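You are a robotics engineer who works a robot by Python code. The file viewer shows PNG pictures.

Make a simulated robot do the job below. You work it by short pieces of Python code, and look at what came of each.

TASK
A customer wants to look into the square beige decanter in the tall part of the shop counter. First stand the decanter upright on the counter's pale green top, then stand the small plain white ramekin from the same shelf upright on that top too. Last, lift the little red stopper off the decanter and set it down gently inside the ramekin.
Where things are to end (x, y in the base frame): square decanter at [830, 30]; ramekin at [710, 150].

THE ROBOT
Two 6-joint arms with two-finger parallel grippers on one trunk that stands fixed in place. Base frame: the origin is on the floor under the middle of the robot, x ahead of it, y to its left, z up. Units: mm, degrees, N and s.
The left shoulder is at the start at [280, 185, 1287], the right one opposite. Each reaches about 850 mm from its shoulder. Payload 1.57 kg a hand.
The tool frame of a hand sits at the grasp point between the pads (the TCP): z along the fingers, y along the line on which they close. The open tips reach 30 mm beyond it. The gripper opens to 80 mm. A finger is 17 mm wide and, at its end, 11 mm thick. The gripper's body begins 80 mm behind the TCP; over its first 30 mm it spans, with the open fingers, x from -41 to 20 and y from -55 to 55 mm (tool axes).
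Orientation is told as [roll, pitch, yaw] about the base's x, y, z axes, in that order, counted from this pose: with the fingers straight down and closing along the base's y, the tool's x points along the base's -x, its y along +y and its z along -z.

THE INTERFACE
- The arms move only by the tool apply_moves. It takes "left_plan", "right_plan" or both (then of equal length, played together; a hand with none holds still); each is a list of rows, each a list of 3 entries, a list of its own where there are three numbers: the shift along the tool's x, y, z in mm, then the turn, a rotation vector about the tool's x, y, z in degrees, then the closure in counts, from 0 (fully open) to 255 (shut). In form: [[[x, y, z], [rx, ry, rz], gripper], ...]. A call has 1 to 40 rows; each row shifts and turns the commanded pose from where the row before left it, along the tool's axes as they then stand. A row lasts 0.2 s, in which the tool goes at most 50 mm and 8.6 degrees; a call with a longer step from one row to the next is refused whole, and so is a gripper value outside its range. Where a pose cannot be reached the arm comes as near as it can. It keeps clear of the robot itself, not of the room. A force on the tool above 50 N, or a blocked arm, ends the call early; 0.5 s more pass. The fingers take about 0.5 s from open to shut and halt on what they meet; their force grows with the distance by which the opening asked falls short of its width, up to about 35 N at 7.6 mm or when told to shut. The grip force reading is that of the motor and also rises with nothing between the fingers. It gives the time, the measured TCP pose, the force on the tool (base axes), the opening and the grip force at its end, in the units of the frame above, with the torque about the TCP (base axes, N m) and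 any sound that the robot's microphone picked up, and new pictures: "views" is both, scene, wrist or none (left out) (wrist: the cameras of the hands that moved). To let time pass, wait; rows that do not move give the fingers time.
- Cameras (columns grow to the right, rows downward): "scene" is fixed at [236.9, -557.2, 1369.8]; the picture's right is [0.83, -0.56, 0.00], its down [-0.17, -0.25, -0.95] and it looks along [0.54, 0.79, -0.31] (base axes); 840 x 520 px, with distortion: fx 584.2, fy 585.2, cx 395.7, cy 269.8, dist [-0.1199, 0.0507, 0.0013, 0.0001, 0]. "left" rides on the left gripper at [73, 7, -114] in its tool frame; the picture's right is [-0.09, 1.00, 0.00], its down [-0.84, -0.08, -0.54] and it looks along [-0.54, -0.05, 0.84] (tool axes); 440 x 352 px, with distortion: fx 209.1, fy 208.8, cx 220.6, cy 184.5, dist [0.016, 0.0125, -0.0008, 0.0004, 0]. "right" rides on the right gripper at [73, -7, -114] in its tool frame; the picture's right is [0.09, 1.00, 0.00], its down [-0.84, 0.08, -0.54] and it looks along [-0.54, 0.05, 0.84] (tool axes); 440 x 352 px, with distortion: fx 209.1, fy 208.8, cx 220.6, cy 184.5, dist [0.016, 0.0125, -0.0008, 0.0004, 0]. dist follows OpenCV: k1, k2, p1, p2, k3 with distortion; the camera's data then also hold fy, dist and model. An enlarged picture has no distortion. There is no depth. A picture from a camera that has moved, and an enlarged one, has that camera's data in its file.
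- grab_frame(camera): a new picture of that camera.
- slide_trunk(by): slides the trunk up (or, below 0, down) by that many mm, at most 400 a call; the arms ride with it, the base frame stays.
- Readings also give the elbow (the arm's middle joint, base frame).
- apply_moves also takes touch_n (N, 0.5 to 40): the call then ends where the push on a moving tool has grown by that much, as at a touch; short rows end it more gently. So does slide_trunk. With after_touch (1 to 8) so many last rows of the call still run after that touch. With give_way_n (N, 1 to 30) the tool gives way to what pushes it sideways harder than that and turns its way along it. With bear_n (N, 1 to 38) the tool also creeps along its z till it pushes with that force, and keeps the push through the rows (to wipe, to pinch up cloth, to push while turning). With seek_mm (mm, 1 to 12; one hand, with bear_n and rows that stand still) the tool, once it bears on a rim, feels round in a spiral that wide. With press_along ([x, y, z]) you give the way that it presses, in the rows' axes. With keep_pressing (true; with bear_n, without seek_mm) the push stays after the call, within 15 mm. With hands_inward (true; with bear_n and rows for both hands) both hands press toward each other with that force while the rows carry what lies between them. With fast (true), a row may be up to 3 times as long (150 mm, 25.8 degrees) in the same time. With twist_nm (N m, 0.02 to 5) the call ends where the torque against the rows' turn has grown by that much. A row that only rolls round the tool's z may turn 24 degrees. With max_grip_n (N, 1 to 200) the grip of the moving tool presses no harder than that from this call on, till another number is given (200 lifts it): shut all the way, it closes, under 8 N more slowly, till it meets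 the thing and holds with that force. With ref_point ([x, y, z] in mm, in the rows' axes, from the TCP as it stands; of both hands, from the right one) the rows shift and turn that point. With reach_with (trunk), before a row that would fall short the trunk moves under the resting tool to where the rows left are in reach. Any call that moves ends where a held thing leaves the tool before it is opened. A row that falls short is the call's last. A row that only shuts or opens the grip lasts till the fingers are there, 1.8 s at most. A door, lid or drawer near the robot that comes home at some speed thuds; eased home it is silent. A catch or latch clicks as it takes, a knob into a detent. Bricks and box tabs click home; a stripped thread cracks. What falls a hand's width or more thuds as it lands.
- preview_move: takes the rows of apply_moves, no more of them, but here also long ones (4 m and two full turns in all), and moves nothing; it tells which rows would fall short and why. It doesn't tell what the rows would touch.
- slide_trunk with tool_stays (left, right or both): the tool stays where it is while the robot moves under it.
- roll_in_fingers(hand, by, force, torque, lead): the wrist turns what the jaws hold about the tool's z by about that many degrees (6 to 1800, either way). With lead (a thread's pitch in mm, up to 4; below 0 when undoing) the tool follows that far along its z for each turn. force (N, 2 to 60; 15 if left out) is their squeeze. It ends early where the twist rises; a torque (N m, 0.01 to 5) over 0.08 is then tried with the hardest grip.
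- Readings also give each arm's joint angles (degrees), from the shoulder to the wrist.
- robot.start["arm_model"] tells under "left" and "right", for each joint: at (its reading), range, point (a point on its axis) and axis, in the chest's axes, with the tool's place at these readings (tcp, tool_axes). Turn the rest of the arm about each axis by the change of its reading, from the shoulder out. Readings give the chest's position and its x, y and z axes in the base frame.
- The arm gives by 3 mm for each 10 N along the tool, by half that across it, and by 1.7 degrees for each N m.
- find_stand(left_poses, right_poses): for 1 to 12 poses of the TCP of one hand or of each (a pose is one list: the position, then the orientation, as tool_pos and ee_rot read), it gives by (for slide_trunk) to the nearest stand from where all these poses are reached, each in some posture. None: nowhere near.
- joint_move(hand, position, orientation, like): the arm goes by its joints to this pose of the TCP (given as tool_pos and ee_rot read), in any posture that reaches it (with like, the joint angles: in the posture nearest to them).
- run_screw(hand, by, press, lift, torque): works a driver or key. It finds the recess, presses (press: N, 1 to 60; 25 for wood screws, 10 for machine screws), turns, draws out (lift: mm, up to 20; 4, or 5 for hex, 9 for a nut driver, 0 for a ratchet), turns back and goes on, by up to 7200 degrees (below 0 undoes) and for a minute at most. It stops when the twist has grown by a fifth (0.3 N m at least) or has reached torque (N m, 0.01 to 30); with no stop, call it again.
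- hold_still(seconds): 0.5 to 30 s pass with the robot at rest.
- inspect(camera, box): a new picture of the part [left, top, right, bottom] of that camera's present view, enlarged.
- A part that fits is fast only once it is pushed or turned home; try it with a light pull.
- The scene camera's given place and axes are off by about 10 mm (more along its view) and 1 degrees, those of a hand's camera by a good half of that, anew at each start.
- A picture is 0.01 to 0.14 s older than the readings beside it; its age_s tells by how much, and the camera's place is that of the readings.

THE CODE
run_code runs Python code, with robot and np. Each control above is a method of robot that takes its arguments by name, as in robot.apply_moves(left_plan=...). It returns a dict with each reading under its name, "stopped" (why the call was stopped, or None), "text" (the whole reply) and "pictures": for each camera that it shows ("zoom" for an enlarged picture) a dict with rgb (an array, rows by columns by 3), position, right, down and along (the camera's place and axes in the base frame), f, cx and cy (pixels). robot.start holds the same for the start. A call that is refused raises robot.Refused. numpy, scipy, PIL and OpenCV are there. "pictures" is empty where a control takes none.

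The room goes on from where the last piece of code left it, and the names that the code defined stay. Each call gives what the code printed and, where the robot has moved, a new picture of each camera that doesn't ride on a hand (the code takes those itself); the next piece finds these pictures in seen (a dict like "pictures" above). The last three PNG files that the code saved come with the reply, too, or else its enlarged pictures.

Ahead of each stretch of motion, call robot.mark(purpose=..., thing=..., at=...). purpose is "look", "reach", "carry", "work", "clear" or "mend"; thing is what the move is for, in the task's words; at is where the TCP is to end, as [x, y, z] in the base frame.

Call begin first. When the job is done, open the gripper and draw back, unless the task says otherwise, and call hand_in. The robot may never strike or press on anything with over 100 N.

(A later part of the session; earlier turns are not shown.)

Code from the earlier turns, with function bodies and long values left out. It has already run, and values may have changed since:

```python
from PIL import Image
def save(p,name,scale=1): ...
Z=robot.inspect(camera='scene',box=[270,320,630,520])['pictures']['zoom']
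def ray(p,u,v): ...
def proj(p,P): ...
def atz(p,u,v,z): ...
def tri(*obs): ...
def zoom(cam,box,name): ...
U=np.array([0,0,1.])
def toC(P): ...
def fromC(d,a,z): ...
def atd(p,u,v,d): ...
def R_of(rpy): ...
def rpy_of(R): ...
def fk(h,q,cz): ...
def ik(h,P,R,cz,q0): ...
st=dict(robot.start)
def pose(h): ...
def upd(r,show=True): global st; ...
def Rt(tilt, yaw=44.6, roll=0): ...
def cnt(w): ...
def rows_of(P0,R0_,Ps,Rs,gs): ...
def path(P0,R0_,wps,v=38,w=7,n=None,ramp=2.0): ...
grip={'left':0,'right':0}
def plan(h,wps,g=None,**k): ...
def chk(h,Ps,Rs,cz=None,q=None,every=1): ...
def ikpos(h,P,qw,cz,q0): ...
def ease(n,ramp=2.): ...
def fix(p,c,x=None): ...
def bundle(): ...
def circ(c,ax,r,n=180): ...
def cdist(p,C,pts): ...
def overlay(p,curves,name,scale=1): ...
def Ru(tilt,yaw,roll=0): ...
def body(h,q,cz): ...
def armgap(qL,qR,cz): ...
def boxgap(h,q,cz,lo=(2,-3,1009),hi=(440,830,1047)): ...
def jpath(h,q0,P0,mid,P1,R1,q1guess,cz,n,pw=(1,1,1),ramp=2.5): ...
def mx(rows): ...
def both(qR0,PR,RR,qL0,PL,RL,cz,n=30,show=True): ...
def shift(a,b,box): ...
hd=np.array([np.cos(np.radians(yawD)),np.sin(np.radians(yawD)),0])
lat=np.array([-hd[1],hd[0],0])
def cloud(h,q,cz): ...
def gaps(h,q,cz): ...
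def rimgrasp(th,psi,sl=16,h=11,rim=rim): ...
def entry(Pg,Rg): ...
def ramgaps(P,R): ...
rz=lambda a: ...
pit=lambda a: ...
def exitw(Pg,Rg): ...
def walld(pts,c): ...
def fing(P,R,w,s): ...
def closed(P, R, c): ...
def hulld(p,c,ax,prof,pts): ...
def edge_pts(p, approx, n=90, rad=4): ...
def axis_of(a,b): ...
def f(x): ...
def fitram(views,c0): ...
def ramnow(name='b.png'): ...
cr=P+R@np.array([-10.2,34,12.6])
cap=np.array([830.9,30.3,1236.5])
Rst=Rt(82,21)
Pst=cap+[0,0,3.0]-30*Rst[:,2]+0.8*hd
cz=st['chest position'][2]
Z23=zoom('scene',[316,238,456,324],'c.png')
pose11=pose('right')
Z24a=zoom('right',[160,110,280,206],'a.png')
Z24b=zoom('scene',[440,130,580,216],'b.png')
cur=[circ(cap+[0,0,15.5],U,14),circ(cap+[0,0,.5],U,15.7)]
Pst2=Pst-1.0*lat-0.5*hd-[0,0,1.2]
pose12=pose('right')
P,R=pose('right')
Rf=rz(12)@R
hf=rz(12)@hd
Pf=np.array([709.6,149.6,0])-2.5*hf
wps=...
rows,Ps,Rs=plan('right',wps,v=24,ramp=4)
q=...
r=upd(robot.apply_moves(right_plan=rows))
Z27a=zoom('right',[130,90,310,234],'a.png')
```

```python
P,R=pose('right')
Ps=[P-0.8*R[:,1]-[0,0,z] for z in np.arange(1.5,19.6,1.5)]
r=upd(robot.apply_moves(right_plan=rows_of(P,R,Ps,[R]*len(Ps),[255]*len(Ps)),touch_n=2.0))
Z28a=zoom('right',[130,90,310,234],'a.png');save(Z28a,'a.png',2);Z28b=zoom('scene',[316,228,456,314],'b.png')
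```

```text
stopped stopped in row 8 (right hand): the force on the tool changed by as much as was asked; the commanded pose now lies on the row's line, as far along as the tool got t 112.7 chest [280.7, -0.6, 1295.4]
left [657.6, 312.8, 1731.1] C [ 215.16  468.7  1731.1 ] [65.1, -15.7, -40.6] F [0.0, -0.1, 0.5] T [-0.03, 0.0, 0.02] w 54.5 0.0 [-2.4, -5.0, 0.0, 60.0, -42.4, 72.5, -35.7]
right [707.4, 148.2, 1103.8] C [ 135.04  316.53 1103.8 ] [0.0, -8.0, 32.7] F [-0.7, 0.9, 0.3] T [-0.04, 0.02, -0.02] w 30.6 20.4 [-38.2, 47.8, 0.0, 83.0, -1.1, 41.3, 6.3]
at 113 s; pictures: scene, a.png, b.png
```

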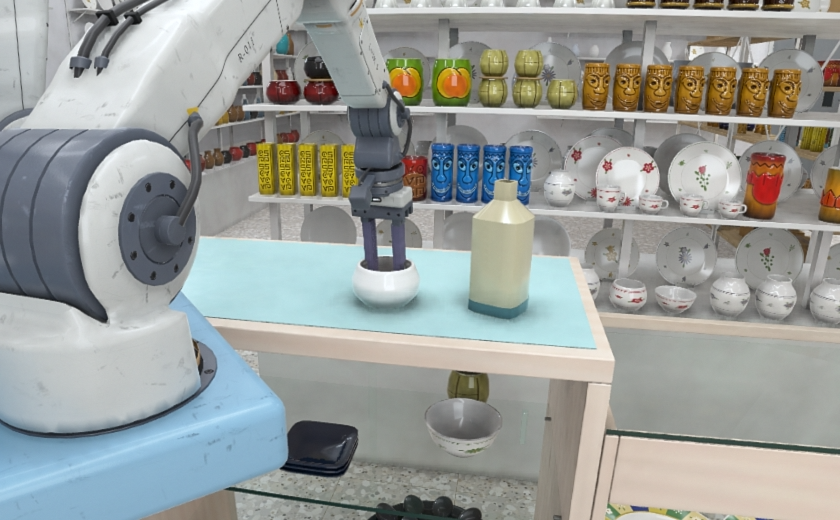

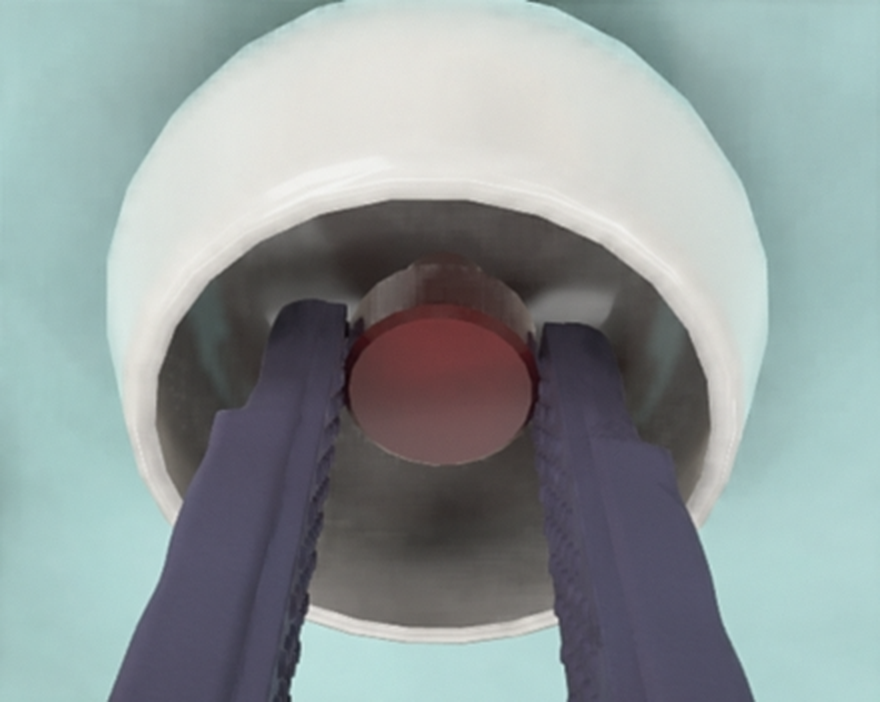

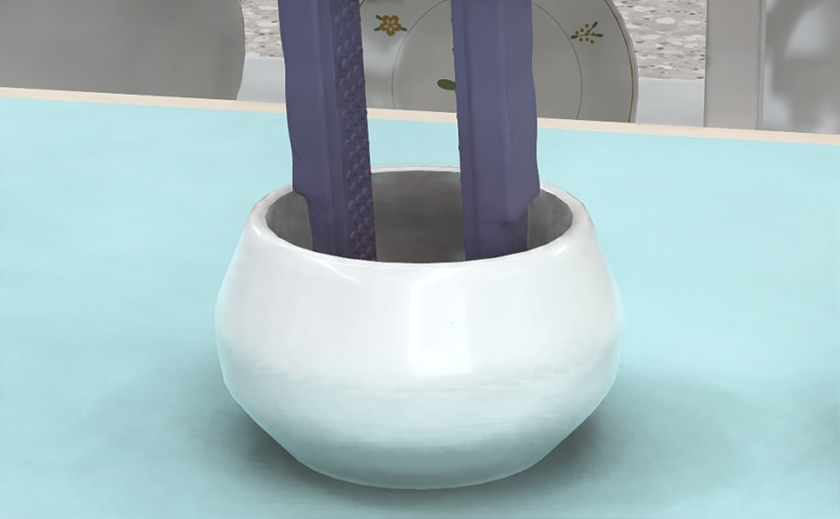

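```python
P,R=pose('right');Pe=P+[0,0,140]
robot.mark(purpose='clear',thing='little red stopper',at=Pe.round().tolist())
P1,R1_=path(P,R,[(Pe,R)],v=22,ramp=3)
Ps=[P,P]+P1;gs=[cnt(38)]*2+[cnt(38) if p[2]<1185 else 0 for p in P1]
r=upd(robot.apply_moves(right_plan=rows_of(P,R,Ps,[R]*len(Ps),gs),views='wrist'));print(r['text'][-600:])
save(r['pictures']['right'],'r.png',2)
Z29a=zoom('right',[150,50,300,170],'a.png');save(Z29a,'a.png',2)
Z29b=zoom('scene',[270,320,630,520],'b.png')
Image.fromarray(np.vstack([Z['rgb'],Z29b['rgb']])).save('b.png')
print('bowl',shift(Z,Z29b,(360,200,520,335)),'mug',shift(Z,Z29b,(405,140,505,200)),'plates',shift(Z,Z29b,(70,280,205,385)))
```

```text
stopped None t 115.7 chest [280.8, -0.6, 1295.4]
left [657.8, 312.8, 1731.1] C [ 215.3   468.56 1731.1 ] [65.1, -15.7, -40.6] F [0.3, -0.1, 0.5] T [-0.03, 0.01, -0.01] w 54.5 0.0 [-2.4, -5.0, 0.0, 60.0, -42.4, 72.5, -35.7]
right [706.6, 149.2, 1243.8] C [ 135.18  317.81 1243.8 ] [0.1, -8.0, 32.7] F [0.0, -0.3, -3.0] T [0.02, -0.02, 0.03] w 48.3 0.0 [-38.3, 37.0, 0.0, 73.9, -0.8, 61.1, 5.9]
joint angles: [-2.4, -5.0, 0.0, 60.0, -42.4, 72.5, -35.7]
left_elbow: [287.6, 185.6, 1627.3]
right_tool_pos: [706.6, 149.2, 1243.8]
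right_ee_rot: [0.1, -8.0, 32.7]
right_ft_force: [0.0, -0.3, -3.0]
right_torque: [0.02, -0.02, 0.03]
right_grip_width: 48.3
right_grip_force: 0.0
right_joint angles: [-38.3, 37.0, 0.0, 73.9, -0.8, 61.1, 5.9]
right_elbow: [459.7, -45.3, 1536.6]
right joints allow a turn about the tool's z of: [160.0, -170.0]
trunk travel left (down, up): [-891.0, 99.0]
chest position: [280.8, -0.6, 1295.4]
chest axes: [[1.0, 0.0, -0.0001], [0.0, 1.0, -0.0001], [0.0001, 0.0001, 1.0]]
bowl (0, 0, 0.95) mug (0, 0, 0.96) plates (0, 0, 1.0)
at 117 s; pictures: scene, r.png, a.png, b.png
```

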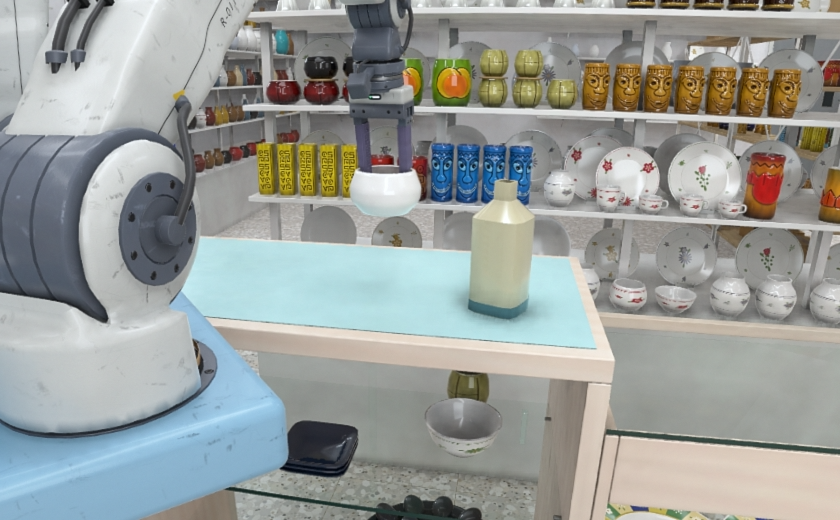

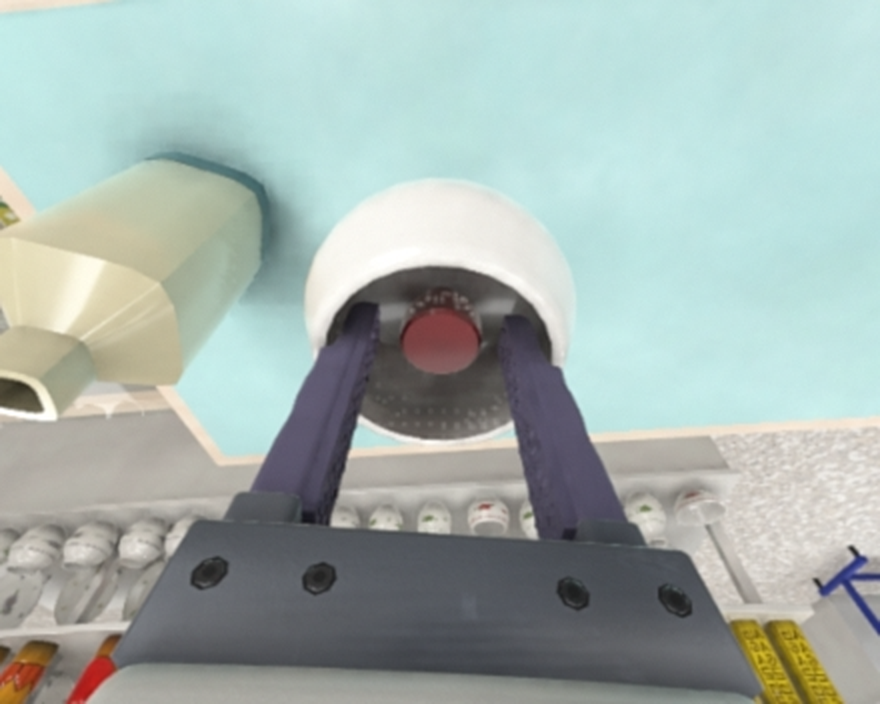

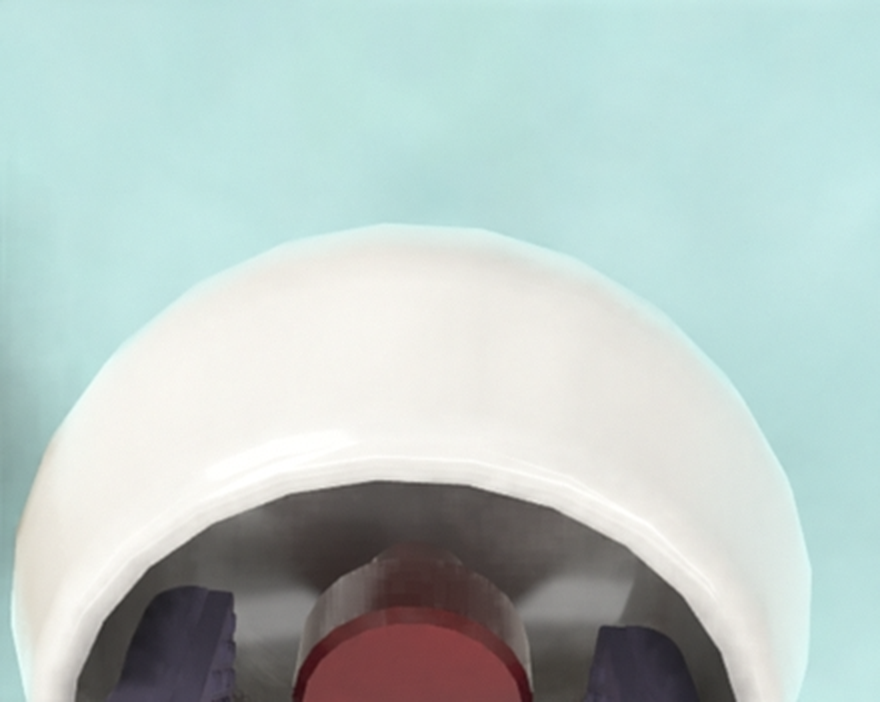

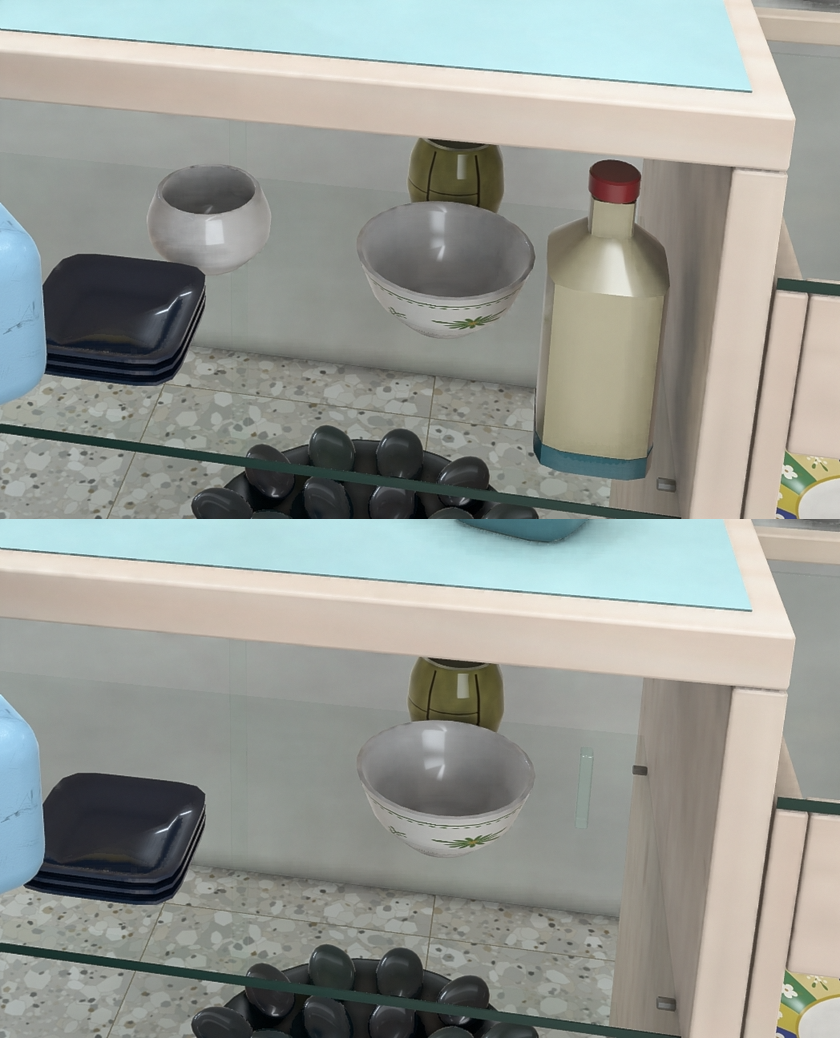

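```python
grip['right']=0
robot.mark(purpose='mend',thing='small plain white ramekin',at=[707,148,1104])
P,R=pose('right')
Z30=zoom('scene',[316,150,456,236],'x.png');crn=cr+(P-[707.4,148.2,1103.8])
overlay(fix(Z30,'s'),[circ(crn,U,41),circ(crn-61.3*U,U,32.6)],'c.png',1)
rows,Ps,Rs=plan('right',[(np.array([707.2,148.6,1120]),R)],v=16,ramp=4)
r=upd(robot.apply_moves(right_plan=rows))
assert not r['stopped']
P,R=pose('right');Ps=[P-[0,0,z] for z in np.arange(2,20.1,2)]
r=upd(robot.apply_moves(right_plan=rows_of(P,R,Ps,[R]*len(Ps),[0]*len(Ps)),touch_n=2.5))
Z31a=zoom('right',[130,90,310,234],'a.png');save(Z31a,'a.png',2);Z31b=zoom('scene',[316,228,456,314],'b.png')
```

```text
stopped None t 120.0 chest [280.8, -0.6, 1295.4]
left [657.8, 312.8, 1731.0] C [ 215.3   468.56 1731.  ] [65.1, -15.7, -40.6] F [0.4, 0.2, -0.3] T [0.0, -0.02, 0.0] w 54.5 0.1 [-2.4, -5.0, 0.0, 60.0, -42.4, 72.5, -35.7]
right [708.2, 147.0, 1120.1] C [ 134.77  315.12 1120.1 ] [0.1, -8.0, 32.7] F [0.4, -0.3, -1.2] T [0.02, 0.0, -0.02] w 48.3 0.0 [-38.2, 46.2, 0.0, 82.5, -1.0, 43.3, 6.2]
stopped stopped in row 10 (right hand): the force on the tool changed by as much as was asked; the commanded pose now lies on the row's line, as far along as the tool got t 122.9 chest [280.7, -0.6, 1295.4]
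left [657.6, 312.8, 1731.1] C [ 215.16  468.7  1731.1 ] [65.1, -15.7, -40.6] F [0.4, -0.9, 0.2] T [0.05, 0.0, -0.01] w 54.5 0.0 [-2.4, -5.0, 0.0, 60.0, -42.4, 72.5, -35.7]
right [708.5, 147.7, 1103.9] C [ 135.48  315.4  1103.9 ] [-0.1, -8.0, 32.7] F [-0.1, -0.1, 0.6] T [-0.07, -0.01, 0.03] w 48.7 0.0 [-38.1, 47.8, 0.0, 82.9, -1.3, 41.3, 6.4]
at 124 s; pictures: scene, c.png, a.png, b.png
```

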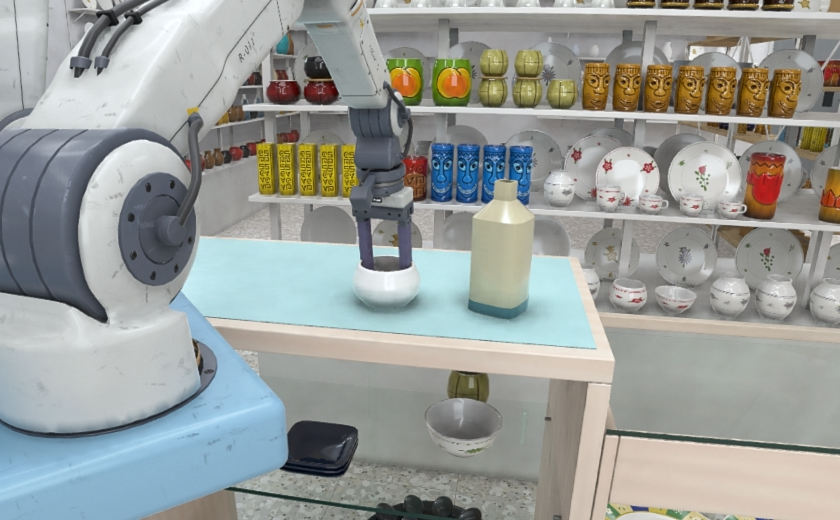

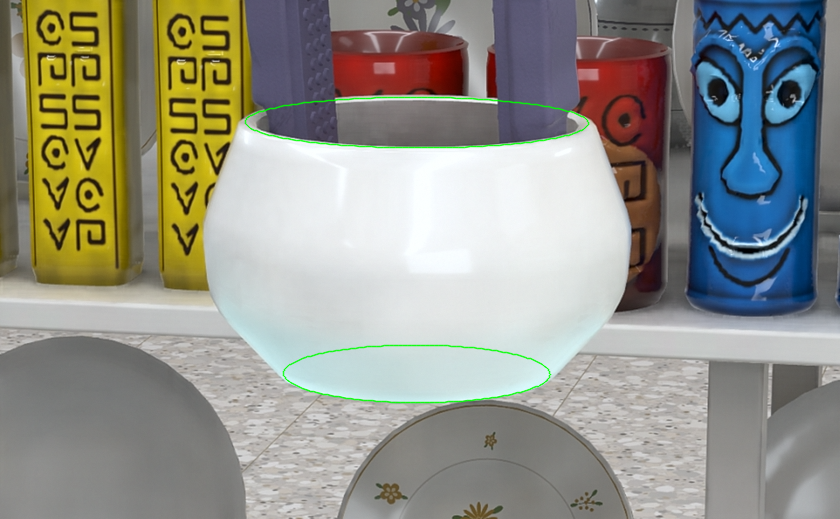

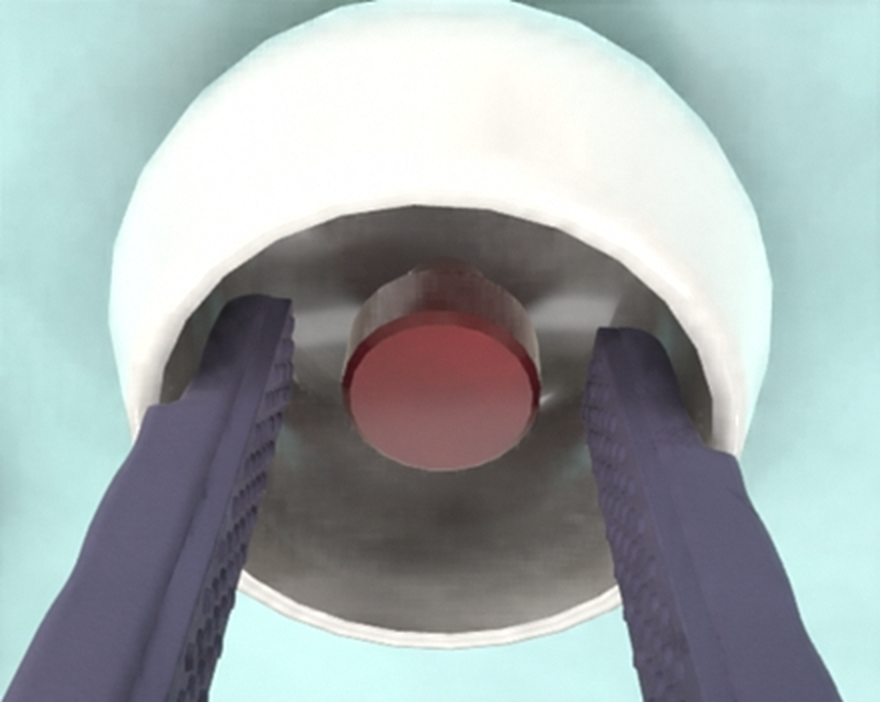

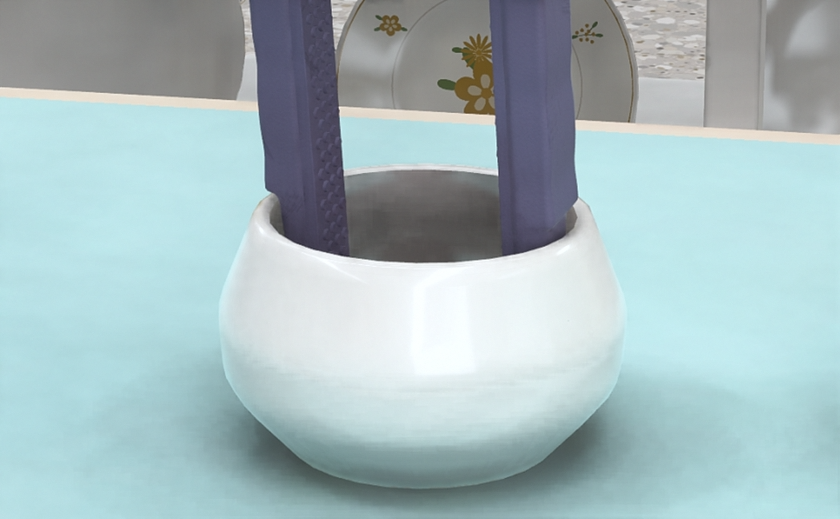

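```python
g=int(cnt(41))
robot.mark(purpose='clear',thing='small plain white ramekin',at=[708,148,1240])
r=upd(robot.apply_moves(right_plan=[[[0,0,0],[0,0,0],g]]*2));grip['right']=g
assert 37<r['right_grip_width']<44
P,R=pose('right')
rows,Ps,Rs=plan('right',[(P+[0,0,45],R)],v=12,ramp=2)
r=upd(robot.apply_moves(right_plan=rows,views='wrist'));save(r['pictures']['right'],'r.png',2)
Z32b=zoom('scene',[316,228,456,314],'b.png')
```

```text
stopped None t 124.4 chest [280.7, -0.7, 1295.5]
left [657.7, 312.6, 1731.1] C [ 215.09  468.49 1731.1 ] [65.1, -15.7, -40.6] F [-0.9, 0.3, -0.3] T [0.0, -0.01, -0.02] w 54.5 0.1 [-2.4, -5.0, 0.0, 60.0, -42.4, 72.5, -35.7]
right [708.9, 147.3, 1104.2] C [ 135.48  314.84 1104.2 ] [0.0, -8.0, 32.5] F [1.1, -0.8, 1.2] T [0.01, 0.03, -0.01] w 40.2 0.0 [-38.1, 47.8, 0.0, 82.9, -1.1, 41.3, 6.2]
stopped None t 126.1 chest [280.8, -0.6, 1295.4]
left [657.8, 312.8, 1731.0] C [ 215.3   468.56 1731.  ] [65.1, -15.7, -40.6] F [0.5, -0.1, 0.7] T [-0.03, 0.0, 0.01] w 54.5 0.0 [-2.4, -5.0, 0.0, 60.0, -42.4, 72.5, -35.7]
right [708.7, 147.8, 1147.2] C [ 135.69  315.33 1147.2 ] [0.0, -8.0, 32.7] F [-0.2, 0.2, -2.0] T [0.01, -0.01, -0.01] w 40.1 0.1 [-38.2, 43.6, 0.0, 81.6, -1.1, 46.8, 6.3]
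at 126 s; pictures: scene, r.png, b.png
```

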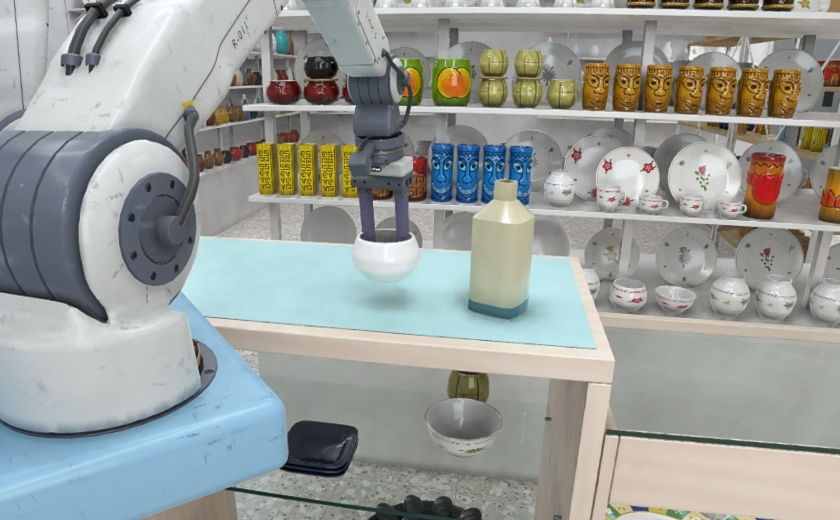

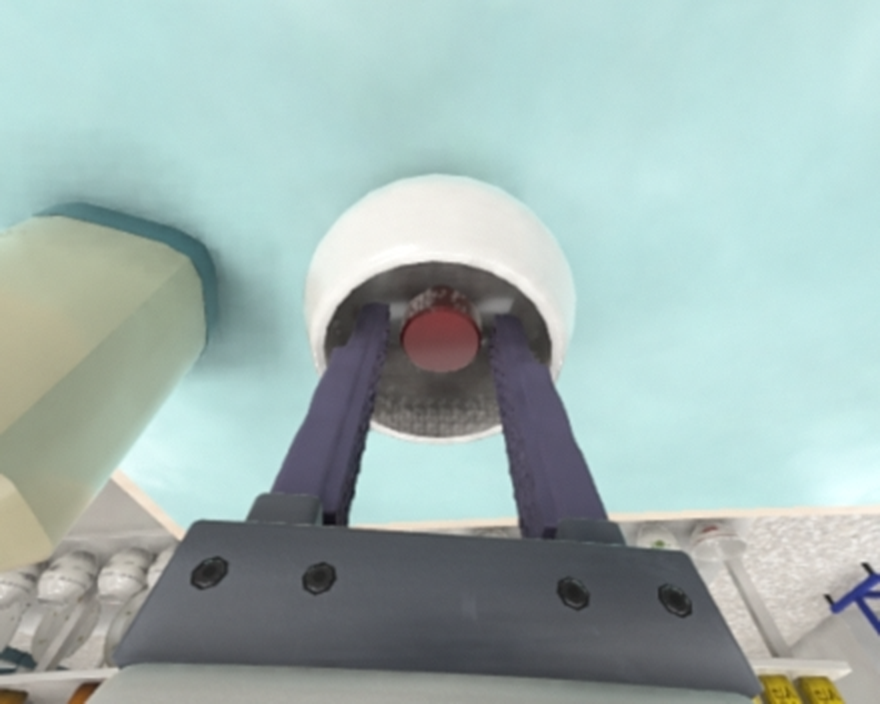

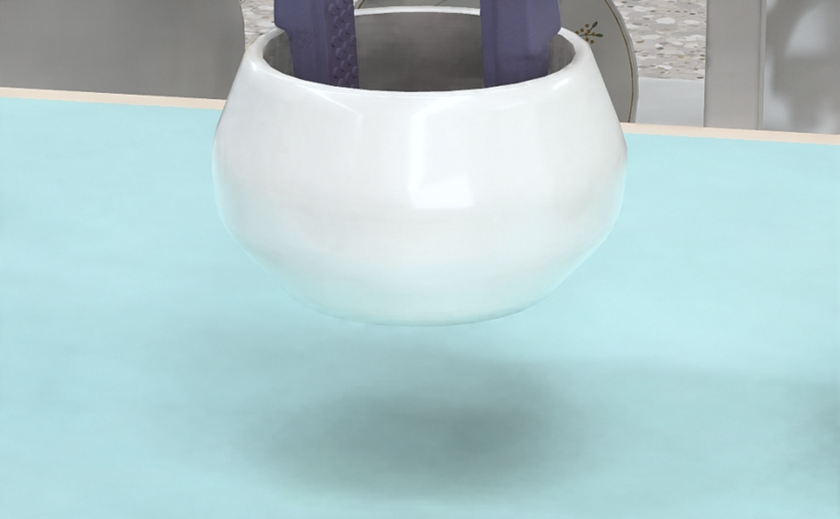

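```python
robot.mark(purpose='mend',thing='small plain white ramekin',at=[708,148,1104])
P,R=pose('right')
rows,Ps,Rs=plan('right',[(np.array([707.6,148.2,1113]),R)],v=8,ramp=2)
r=upd(robot.apply_moves(right_plan=rows));assert not r['stopped']
P,R=pose('right');Ps=[P-[0,0,z] for z in np.arange(1.5,13.6,1.5)]
r=upd(robot.apply_moves(right_plan=rows_of(P,R,Ps,[R]*len(Ps),[g]*len(Ps)),touch_n=2.5))
assert r['right_tool_pos'][2]<1106
g=int(round(cnt(33.6)))
r=upd(robot.apply_moves(right_plan=[[[0,0,0],[0,0,0],g]]*2));grip['right']=g
Z33a=zoom('right',[130,90,310,234],'a.png');save(Z33a,'a.png',2);Z33b=zoom('scene',[316,228,456,314],'x.png')
assert 32<r['right_grip_width']<35
P,R=pose('right');Ps=[P+[0,0,z] for z in (1.5,3.5,5.5,7)]
r=upd(robot.apply_moves(right_plan=rows_of(P,R,Ps,[R]*4,[g]*4)))
Z34b=zoom('scene',[316,228,456,314],'b.png');print('ramekin shift px',shift(Z33b,Z34b,(200,300,640,500)),shift(Z28b,Z34b,(200,300,640,500)))
Z34a=zoom('right',[130,90,310,234],'c.png');save(Z34a,'c.png',2);save(Z33a,'a.png',2)
```

```text
stopped None t 127.8 chest [280.8, -0.6, 1295.4]
left [657.8, 312.8, 1731.0] C [ 215.3   468.56 1731.  ] [65.1, -15.7, -40.6] F [0.3, 0.2, -0.6] T [0.01, 0.02, -0.01] w 54.5 0.0 [-2.4, -5.0, 0.0, 60.0, -42.4, 72.5, -35.7]
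right [707.2, 148.2, 1113.0] C [ 134.9   316.67 1113.  ] [-0.1, -8.0, 32.7] F [-0.7, -0.4, -2.4] T [0.0, 0.01, 0.01] w 40.1 0.1 [-38.3, 46.8, 0.0, 82.8, -1.2, 42.4, 6.5]
stopped stopped in row 9 (right hand): the force on the tool changed by as much as was asked; the commanded pose now lies on the row's line, as far along as the tool got t 130.1 chest [280.7, -0.6, 1295.4]
left [657.6, 312.8, 1731.1] C [ 215.16  468.7  1731.1 ] [65.1, -15.7, -40.6] F [-0.2, 0.3, 0.1] T [-0.01, 0.02, 0.03] w 54.5 0.0 [-2.4, -5.0, 0.0, 60.0, -42.4, 72.5, -35.7]
right [707.8, 149.1, 1104.2] C [ 135.96  316.89 1104.2 ] [0.1, -8.0, 32.6] F [0.5, 1.0, -0.1] T [0.07, 0.07, -0.02] w 40.1 0.1 [-38.3, 47.7, 0.0, 83.1, -1.0, 41.2, 6.4]
stopped None t 131.1 chest [280.7, -0.7, 1295.4]
left [657.7, 312.8, 1731.1] C [ 215.23  468.63 1731.1 ] [65.1, -15.7, -40.6] F [-0.1, -0.3, 0.8] T [-0.01, -0.04, -0.03] w 54.5 0.1 [-2.4, -5.0, 0.0, 60.0, -42.4, 72.5, -35.7]
right [707.8, 148.1, 1104.2] C [ 135.26  316.18 1104.2 ] [0.1, -8.0, 32.6] F [0.1, -1.0, 0.4] T [-0.01, 0.02, 0.01] w 31.8 0.9 [-38.2, 47.7, 0.0, 83.3, -1.0, 41.0, 6.3]
Traceback (most recent call last):
  File "code59", line 12, in <module>
    assert 32<r['right_grip_width']<35
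           ^^^^^^^^^^^^^^^^^^^^^^^^^^^
AssertionError
at 131 s; pictures: scene, a.png, x.png
```

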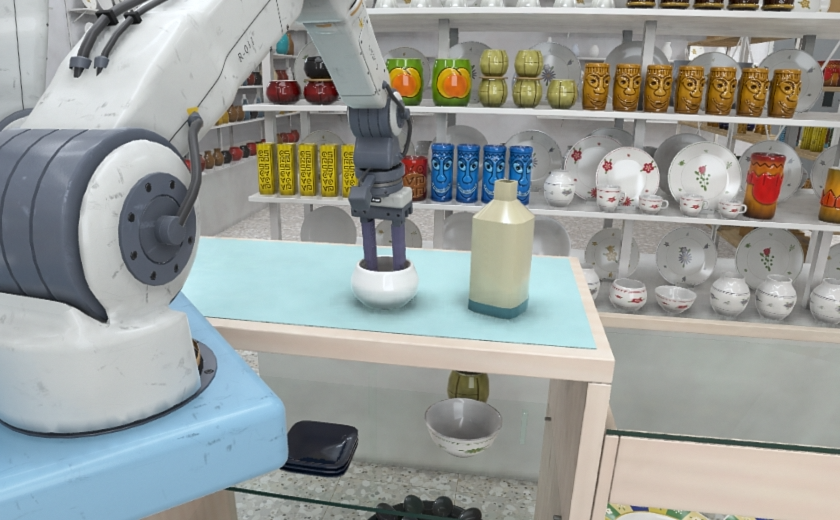

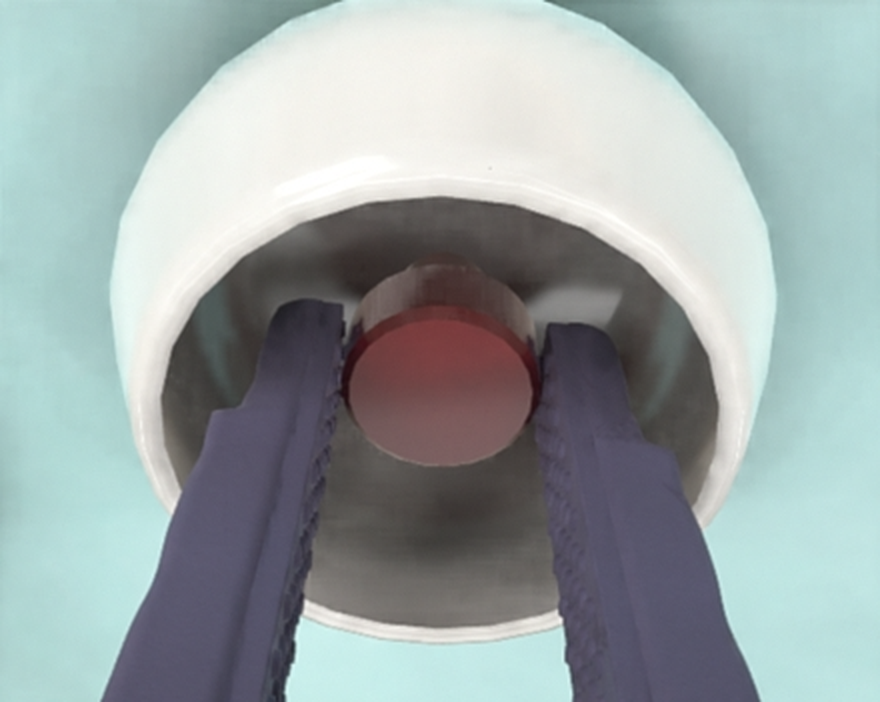

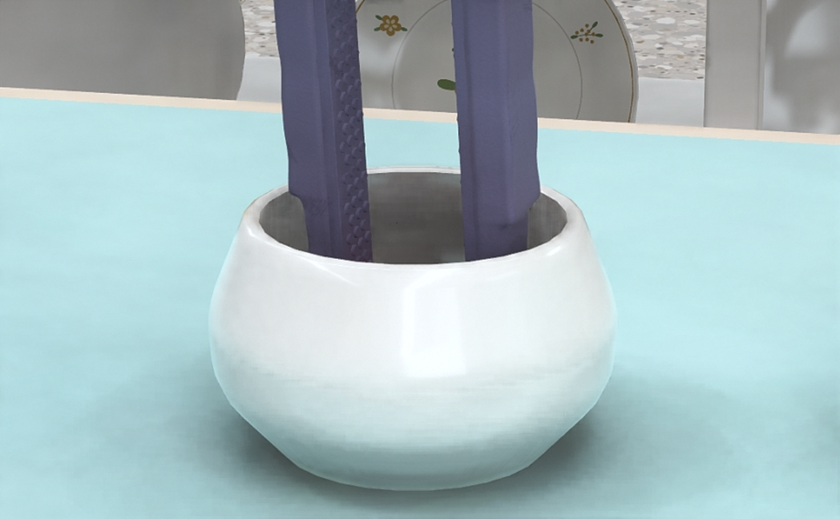

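```python
g=142
robot.mark(purpose='clear',thing='little red stopper',at=[708,148,1240])
r=upd(robot.apply_moves(right_plan=[[[0,0,0],[0,0,0],g]]*2));grip['right']=g
Z33b=zoom('scene',[316,228,456,314],'x.png')
assert 32.6<r['right_grip_width']<37
P,R=pose('right');Ps=[P+[0,0,z] for z in (1.5,3.5,5)]
r=upd(robot.apply_moves(right_plan=rows_of(P,R,Ps,[R]*3,[g]*3)))
Z34b=zoom('scene',[316,228,456,314],'b.png');print('ramekin shift px',shift(Z33b,Z34b,(200,300,640,500)),shift(Z28b,Z34b,(200,300,640,500)))
Z34a=zoom('right',[130,90,310,234],'c.png');save(Z34a,'c.png',2)
```

```text
stopped None t 131.7 chest [280.8, -0.7, 1295.4]
left [657.7, 312.7, 1731.1] C [ 215.16  468.56 1731.1 ] [65.1, -15.7, -40.6] F [-0.3, -0.3, 0.1] T [0.02, -0.04, 0.0] w 54.5 0.0 [-2.4, -5.0, 0.0, 60.0, -42.4, 72.5, -35.7]
right [704.9, 147.9, 1104.2] C [ 133.05  318.07 1104.2 ] [-0.3, -8.2, 32.8] F [0.1, 0.3, 0.0] T [-0.01, 0.06, -0.02] w 35.4 0.1 [-38.5, 47.5, 0.0, 83.5, -1.8, 40.8, 7.1]
stopped None t 132.7 chest [280.8, -0.6, 1295.4]
left [657.8, 312.8, 1731.1] C [ 215.3   468.56 1731.1 ] [65.1, -15.7, -40.6] F [0.1, -0.3, -0.6] T [0.02, -0.03, -0.01] w 54.5 0.0 [-2.4, -5.0, 0.0, 59.9, -42.4, 72.5, -35.7]
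right [705.9, 150.4, 1108.5] C [ 135.52  319.15 1108.5 ] [-0.3, -8.2, 32.8] F [-0.2, 0.7, -2.6] T [0.02, 0.01, 0.02] w 35.4 0.0 [-38.5, 47.2, 0.0, 83.1, -1.8, 41.6, 7.1]
ramekin shift px (-1, -12, 0.99) (-9, -10, 0.99)
at 133 s; pictures: scene, x.png, b.png, c.png
```

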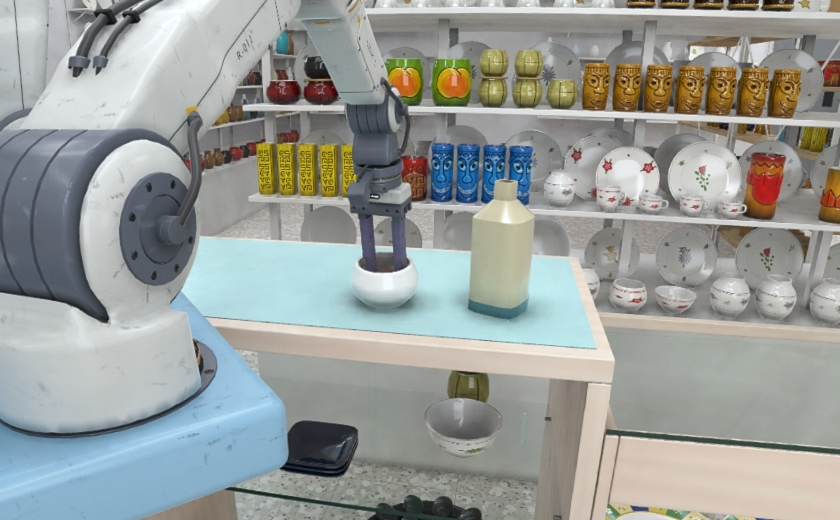

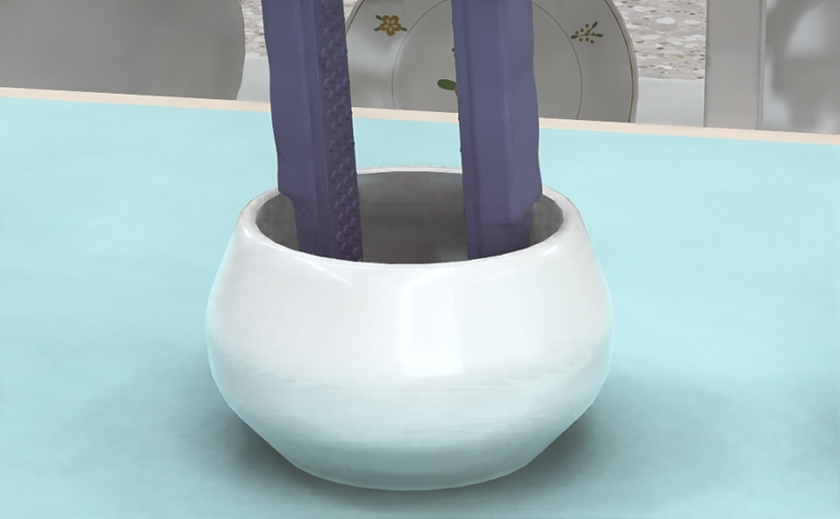

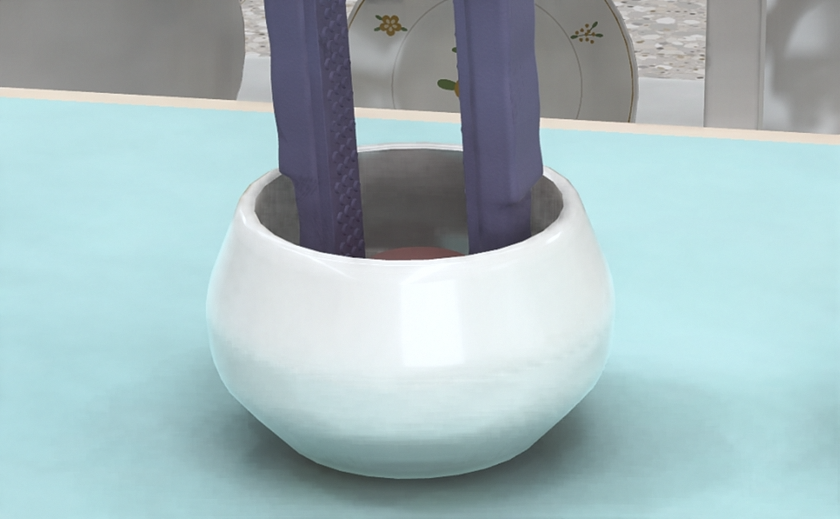

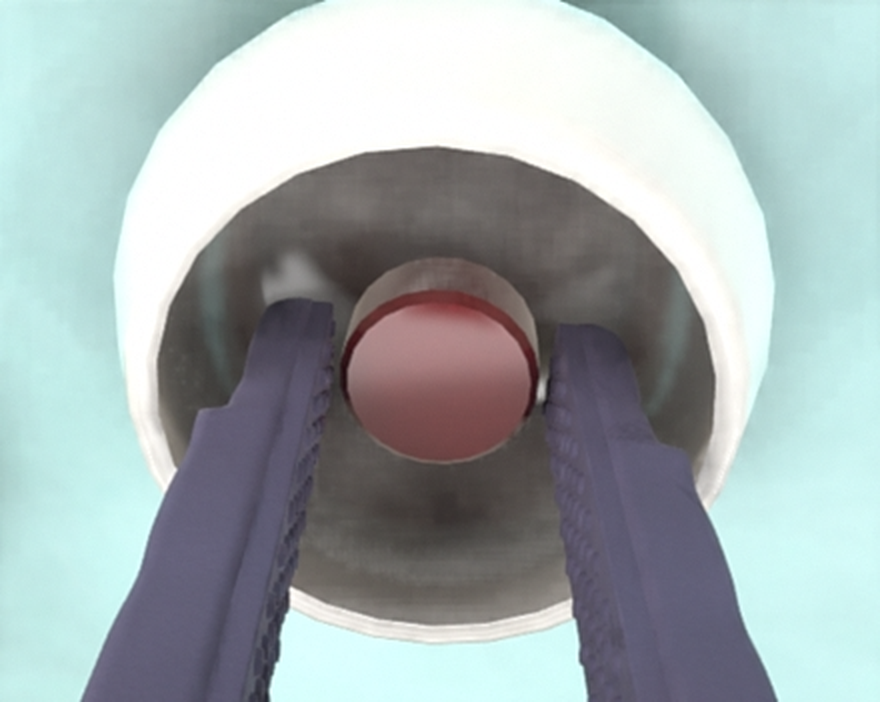

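```python
g=152
robot.mark(purpose='mend',thing='small plain white ramekin',at=[706,150,1108])
r=upd(robot.apply_moves(right_plan=[[[0,0,0],[0,0,0],g]]*3,max_grip_n=4));grip['right']=g
print([l for l in r['text'].split('\n') if 'sound' in l or 'heard' in l])
Z35b=zoom('scene',[316,228,456,314],'b.png');print('ramekin shift px',shift(Z33b,Z35b,(200,300,640,500)),shift(Z28b,Z35b,(200,300,640,500)))
Z35a=zoom('right',[130,90,310,234],'c.png');save(Z35a,'c.png',2)
```

```text
stopped None t 133.9 chest [280.7, -0.6, 1295.5]
left [657.6, 312.8, 1731.1] C [ 215.16  468.7  1731.1 ] [65.1, -15.7, -40.6] F [-0.3, 0.1, 0.9] T [0.02, 0.01, -0.03] w 54.5 0.1 [-2.4, -5.0, 0.0, 60.0, -42.4, 72.5, -35.7]
right [707.1, 149.5, 1110.9] C [ 135.74  317.67 1110.9 ] [-0.3, -8.2, 32.8] F [0.7, -0.3, -1.0] T [-0.02, 0.01, 0.02] w 32.5 0.1 [-38.5, 47.1, 0.0, 83.1, -1.7, 41.7, 7.1]
[]
ramekin shift px (0, -6, 1.0) (-9, -5, 1.0)
at 134 s; pictures: scene, b.png, c.png
```

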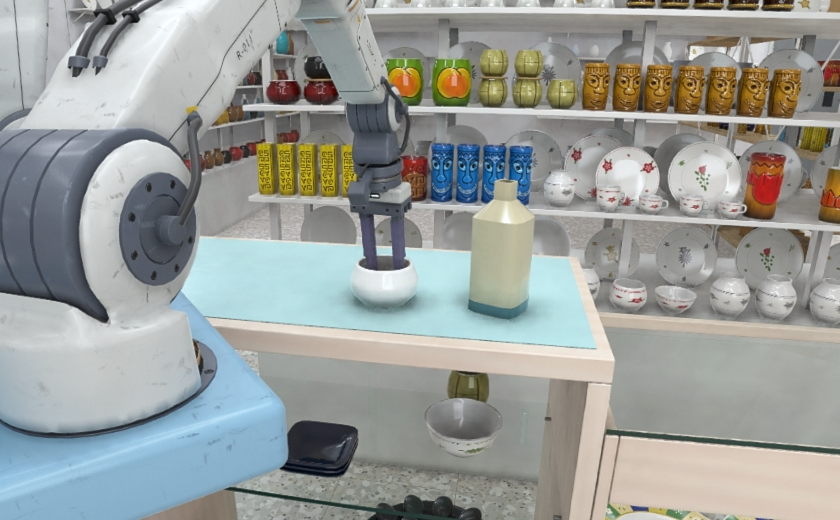

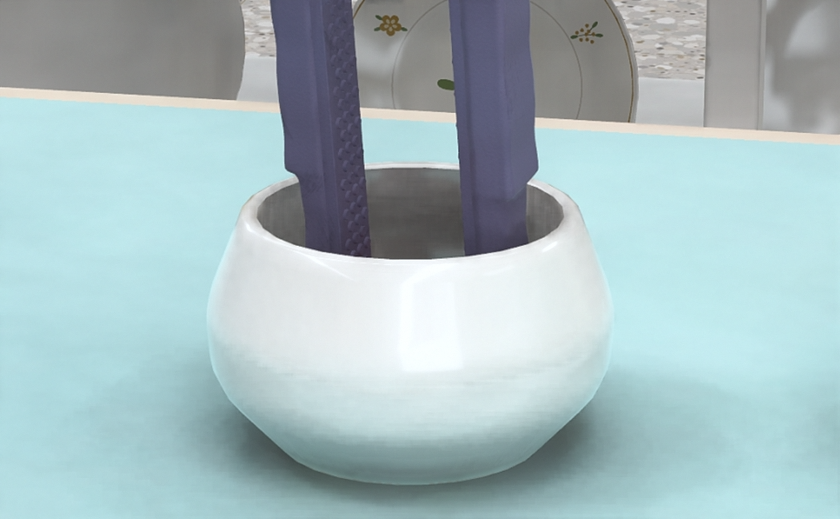

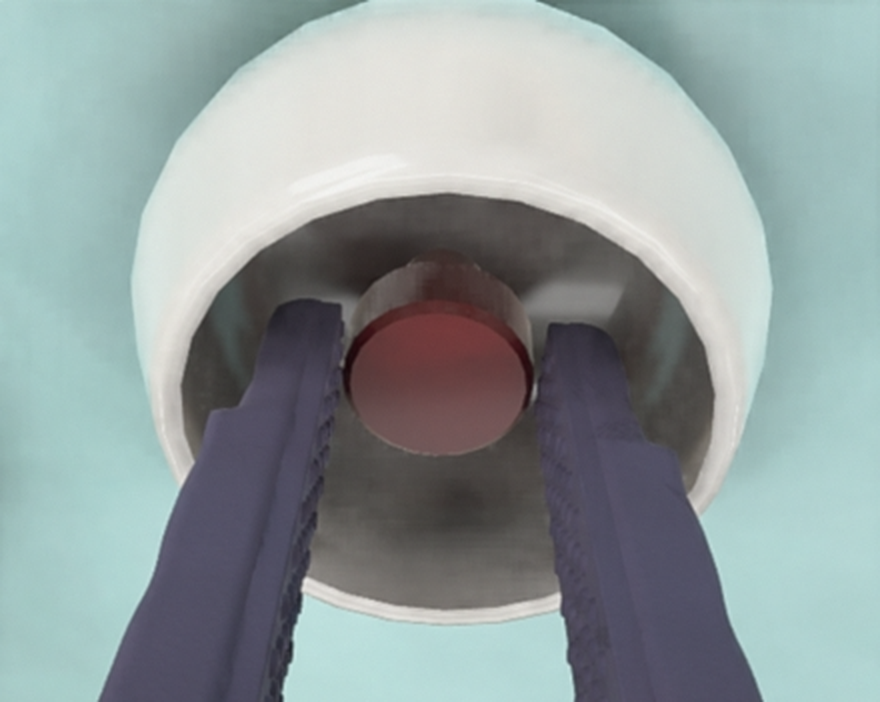

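```python
robot.mark(purpose='clear',thing='little red stopper',at=[707,149,1240])
P,R=pose('right');Ps=[P+[0,0,z] for z in (1.5,3.5,5)]
r=upd(robot.apply_moves(right_plan=rows_of(P,R,Ps,[R]*3,[g]*3)))
Z36b=zoom('scene',[316,228,456,314],'b.png');sh=shift(Z35b,Z36b,(200,300,640,500));print('ramekin shift px',sh)
Z36a=zoom('right',[130,90,310,234],'c.png');save(Z36a,'c.png',2);s2=shift(Z35a,Z36a,(180,125,262,235));print('stopper in hand view',s2)
if abs(sh[1])<=2 and s2[1]<=-2:
    P,R=pose('right')
    rows,Ps,Rs=plan('right',[(P+[0,0,45],R)],v=14,ramp=2)
    r=upd(robot.apply_moves(right_plan=rows,views='wrist'));save(r['pictures']['right'],'r.png',2)
    Z37b=zoom('scene',[316,228,456,314],'b.png');print(shift(Z35b,Z37b,(200,300,640,500)))
```

```text
stopped None t 134.8 chest [280.7, -0.7, 1295.5]
left [657.6, 312.8, 1731.1] C [ 215.16  468.7  1731.1 ] [65.1, -15.7, -40.6] F [0.5, -0.1, 0.3] T [-0.01, 0.04, -0.01] w 54.5 0.0 [-2.4, -5.0, 0.0, 60.0, -42.4, 72.5, -35.7]
right [707.2, 148.3, 1112.3] C [ 134.97  316.74 1112.3 ] [-0.3, -8.2, 32.8] F [-0.7, -0.4, 0.2] T [0.01, -0.01, 0.02] w 32.5 0.1 [-38.5, 46.8, 0.0, 83.0, -1.7, 42.1, 7.1]
ramekin shift px (0, 0, 1.0)
stopper in hand view (0, -5, 0.97)
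stopped None t 136.4 chest [280.7, -0.6, 1295.5]
left [657.7, 312.8, 1731.1] C [ 215.23  468.63 1731.1 ] [65.1, -15.7, -40.6] F [0.1, -0.2, 0.0] T [-0.01, -0.02, -0.01] w 54.5 0.1 [-2.4, -5.0, 0.0, 60.0, -42.4, 72.5, -35.7]
right [708.3, 149.6, 1159.8] C [ 136.67  316.9  1159.8 ] [-0.3, -8.2, 32.8] F [-0.4, -0.2, -1.1] T [0.03, 0.0, 0.0] w 32.5 0.1 [-38.4, 42.6, 0.0, 81.0, -1.5, 48.2, 6.7]
(0, 0, 1.0)
at 136 s; pictures: scene, c.png, r.png, b.png
```

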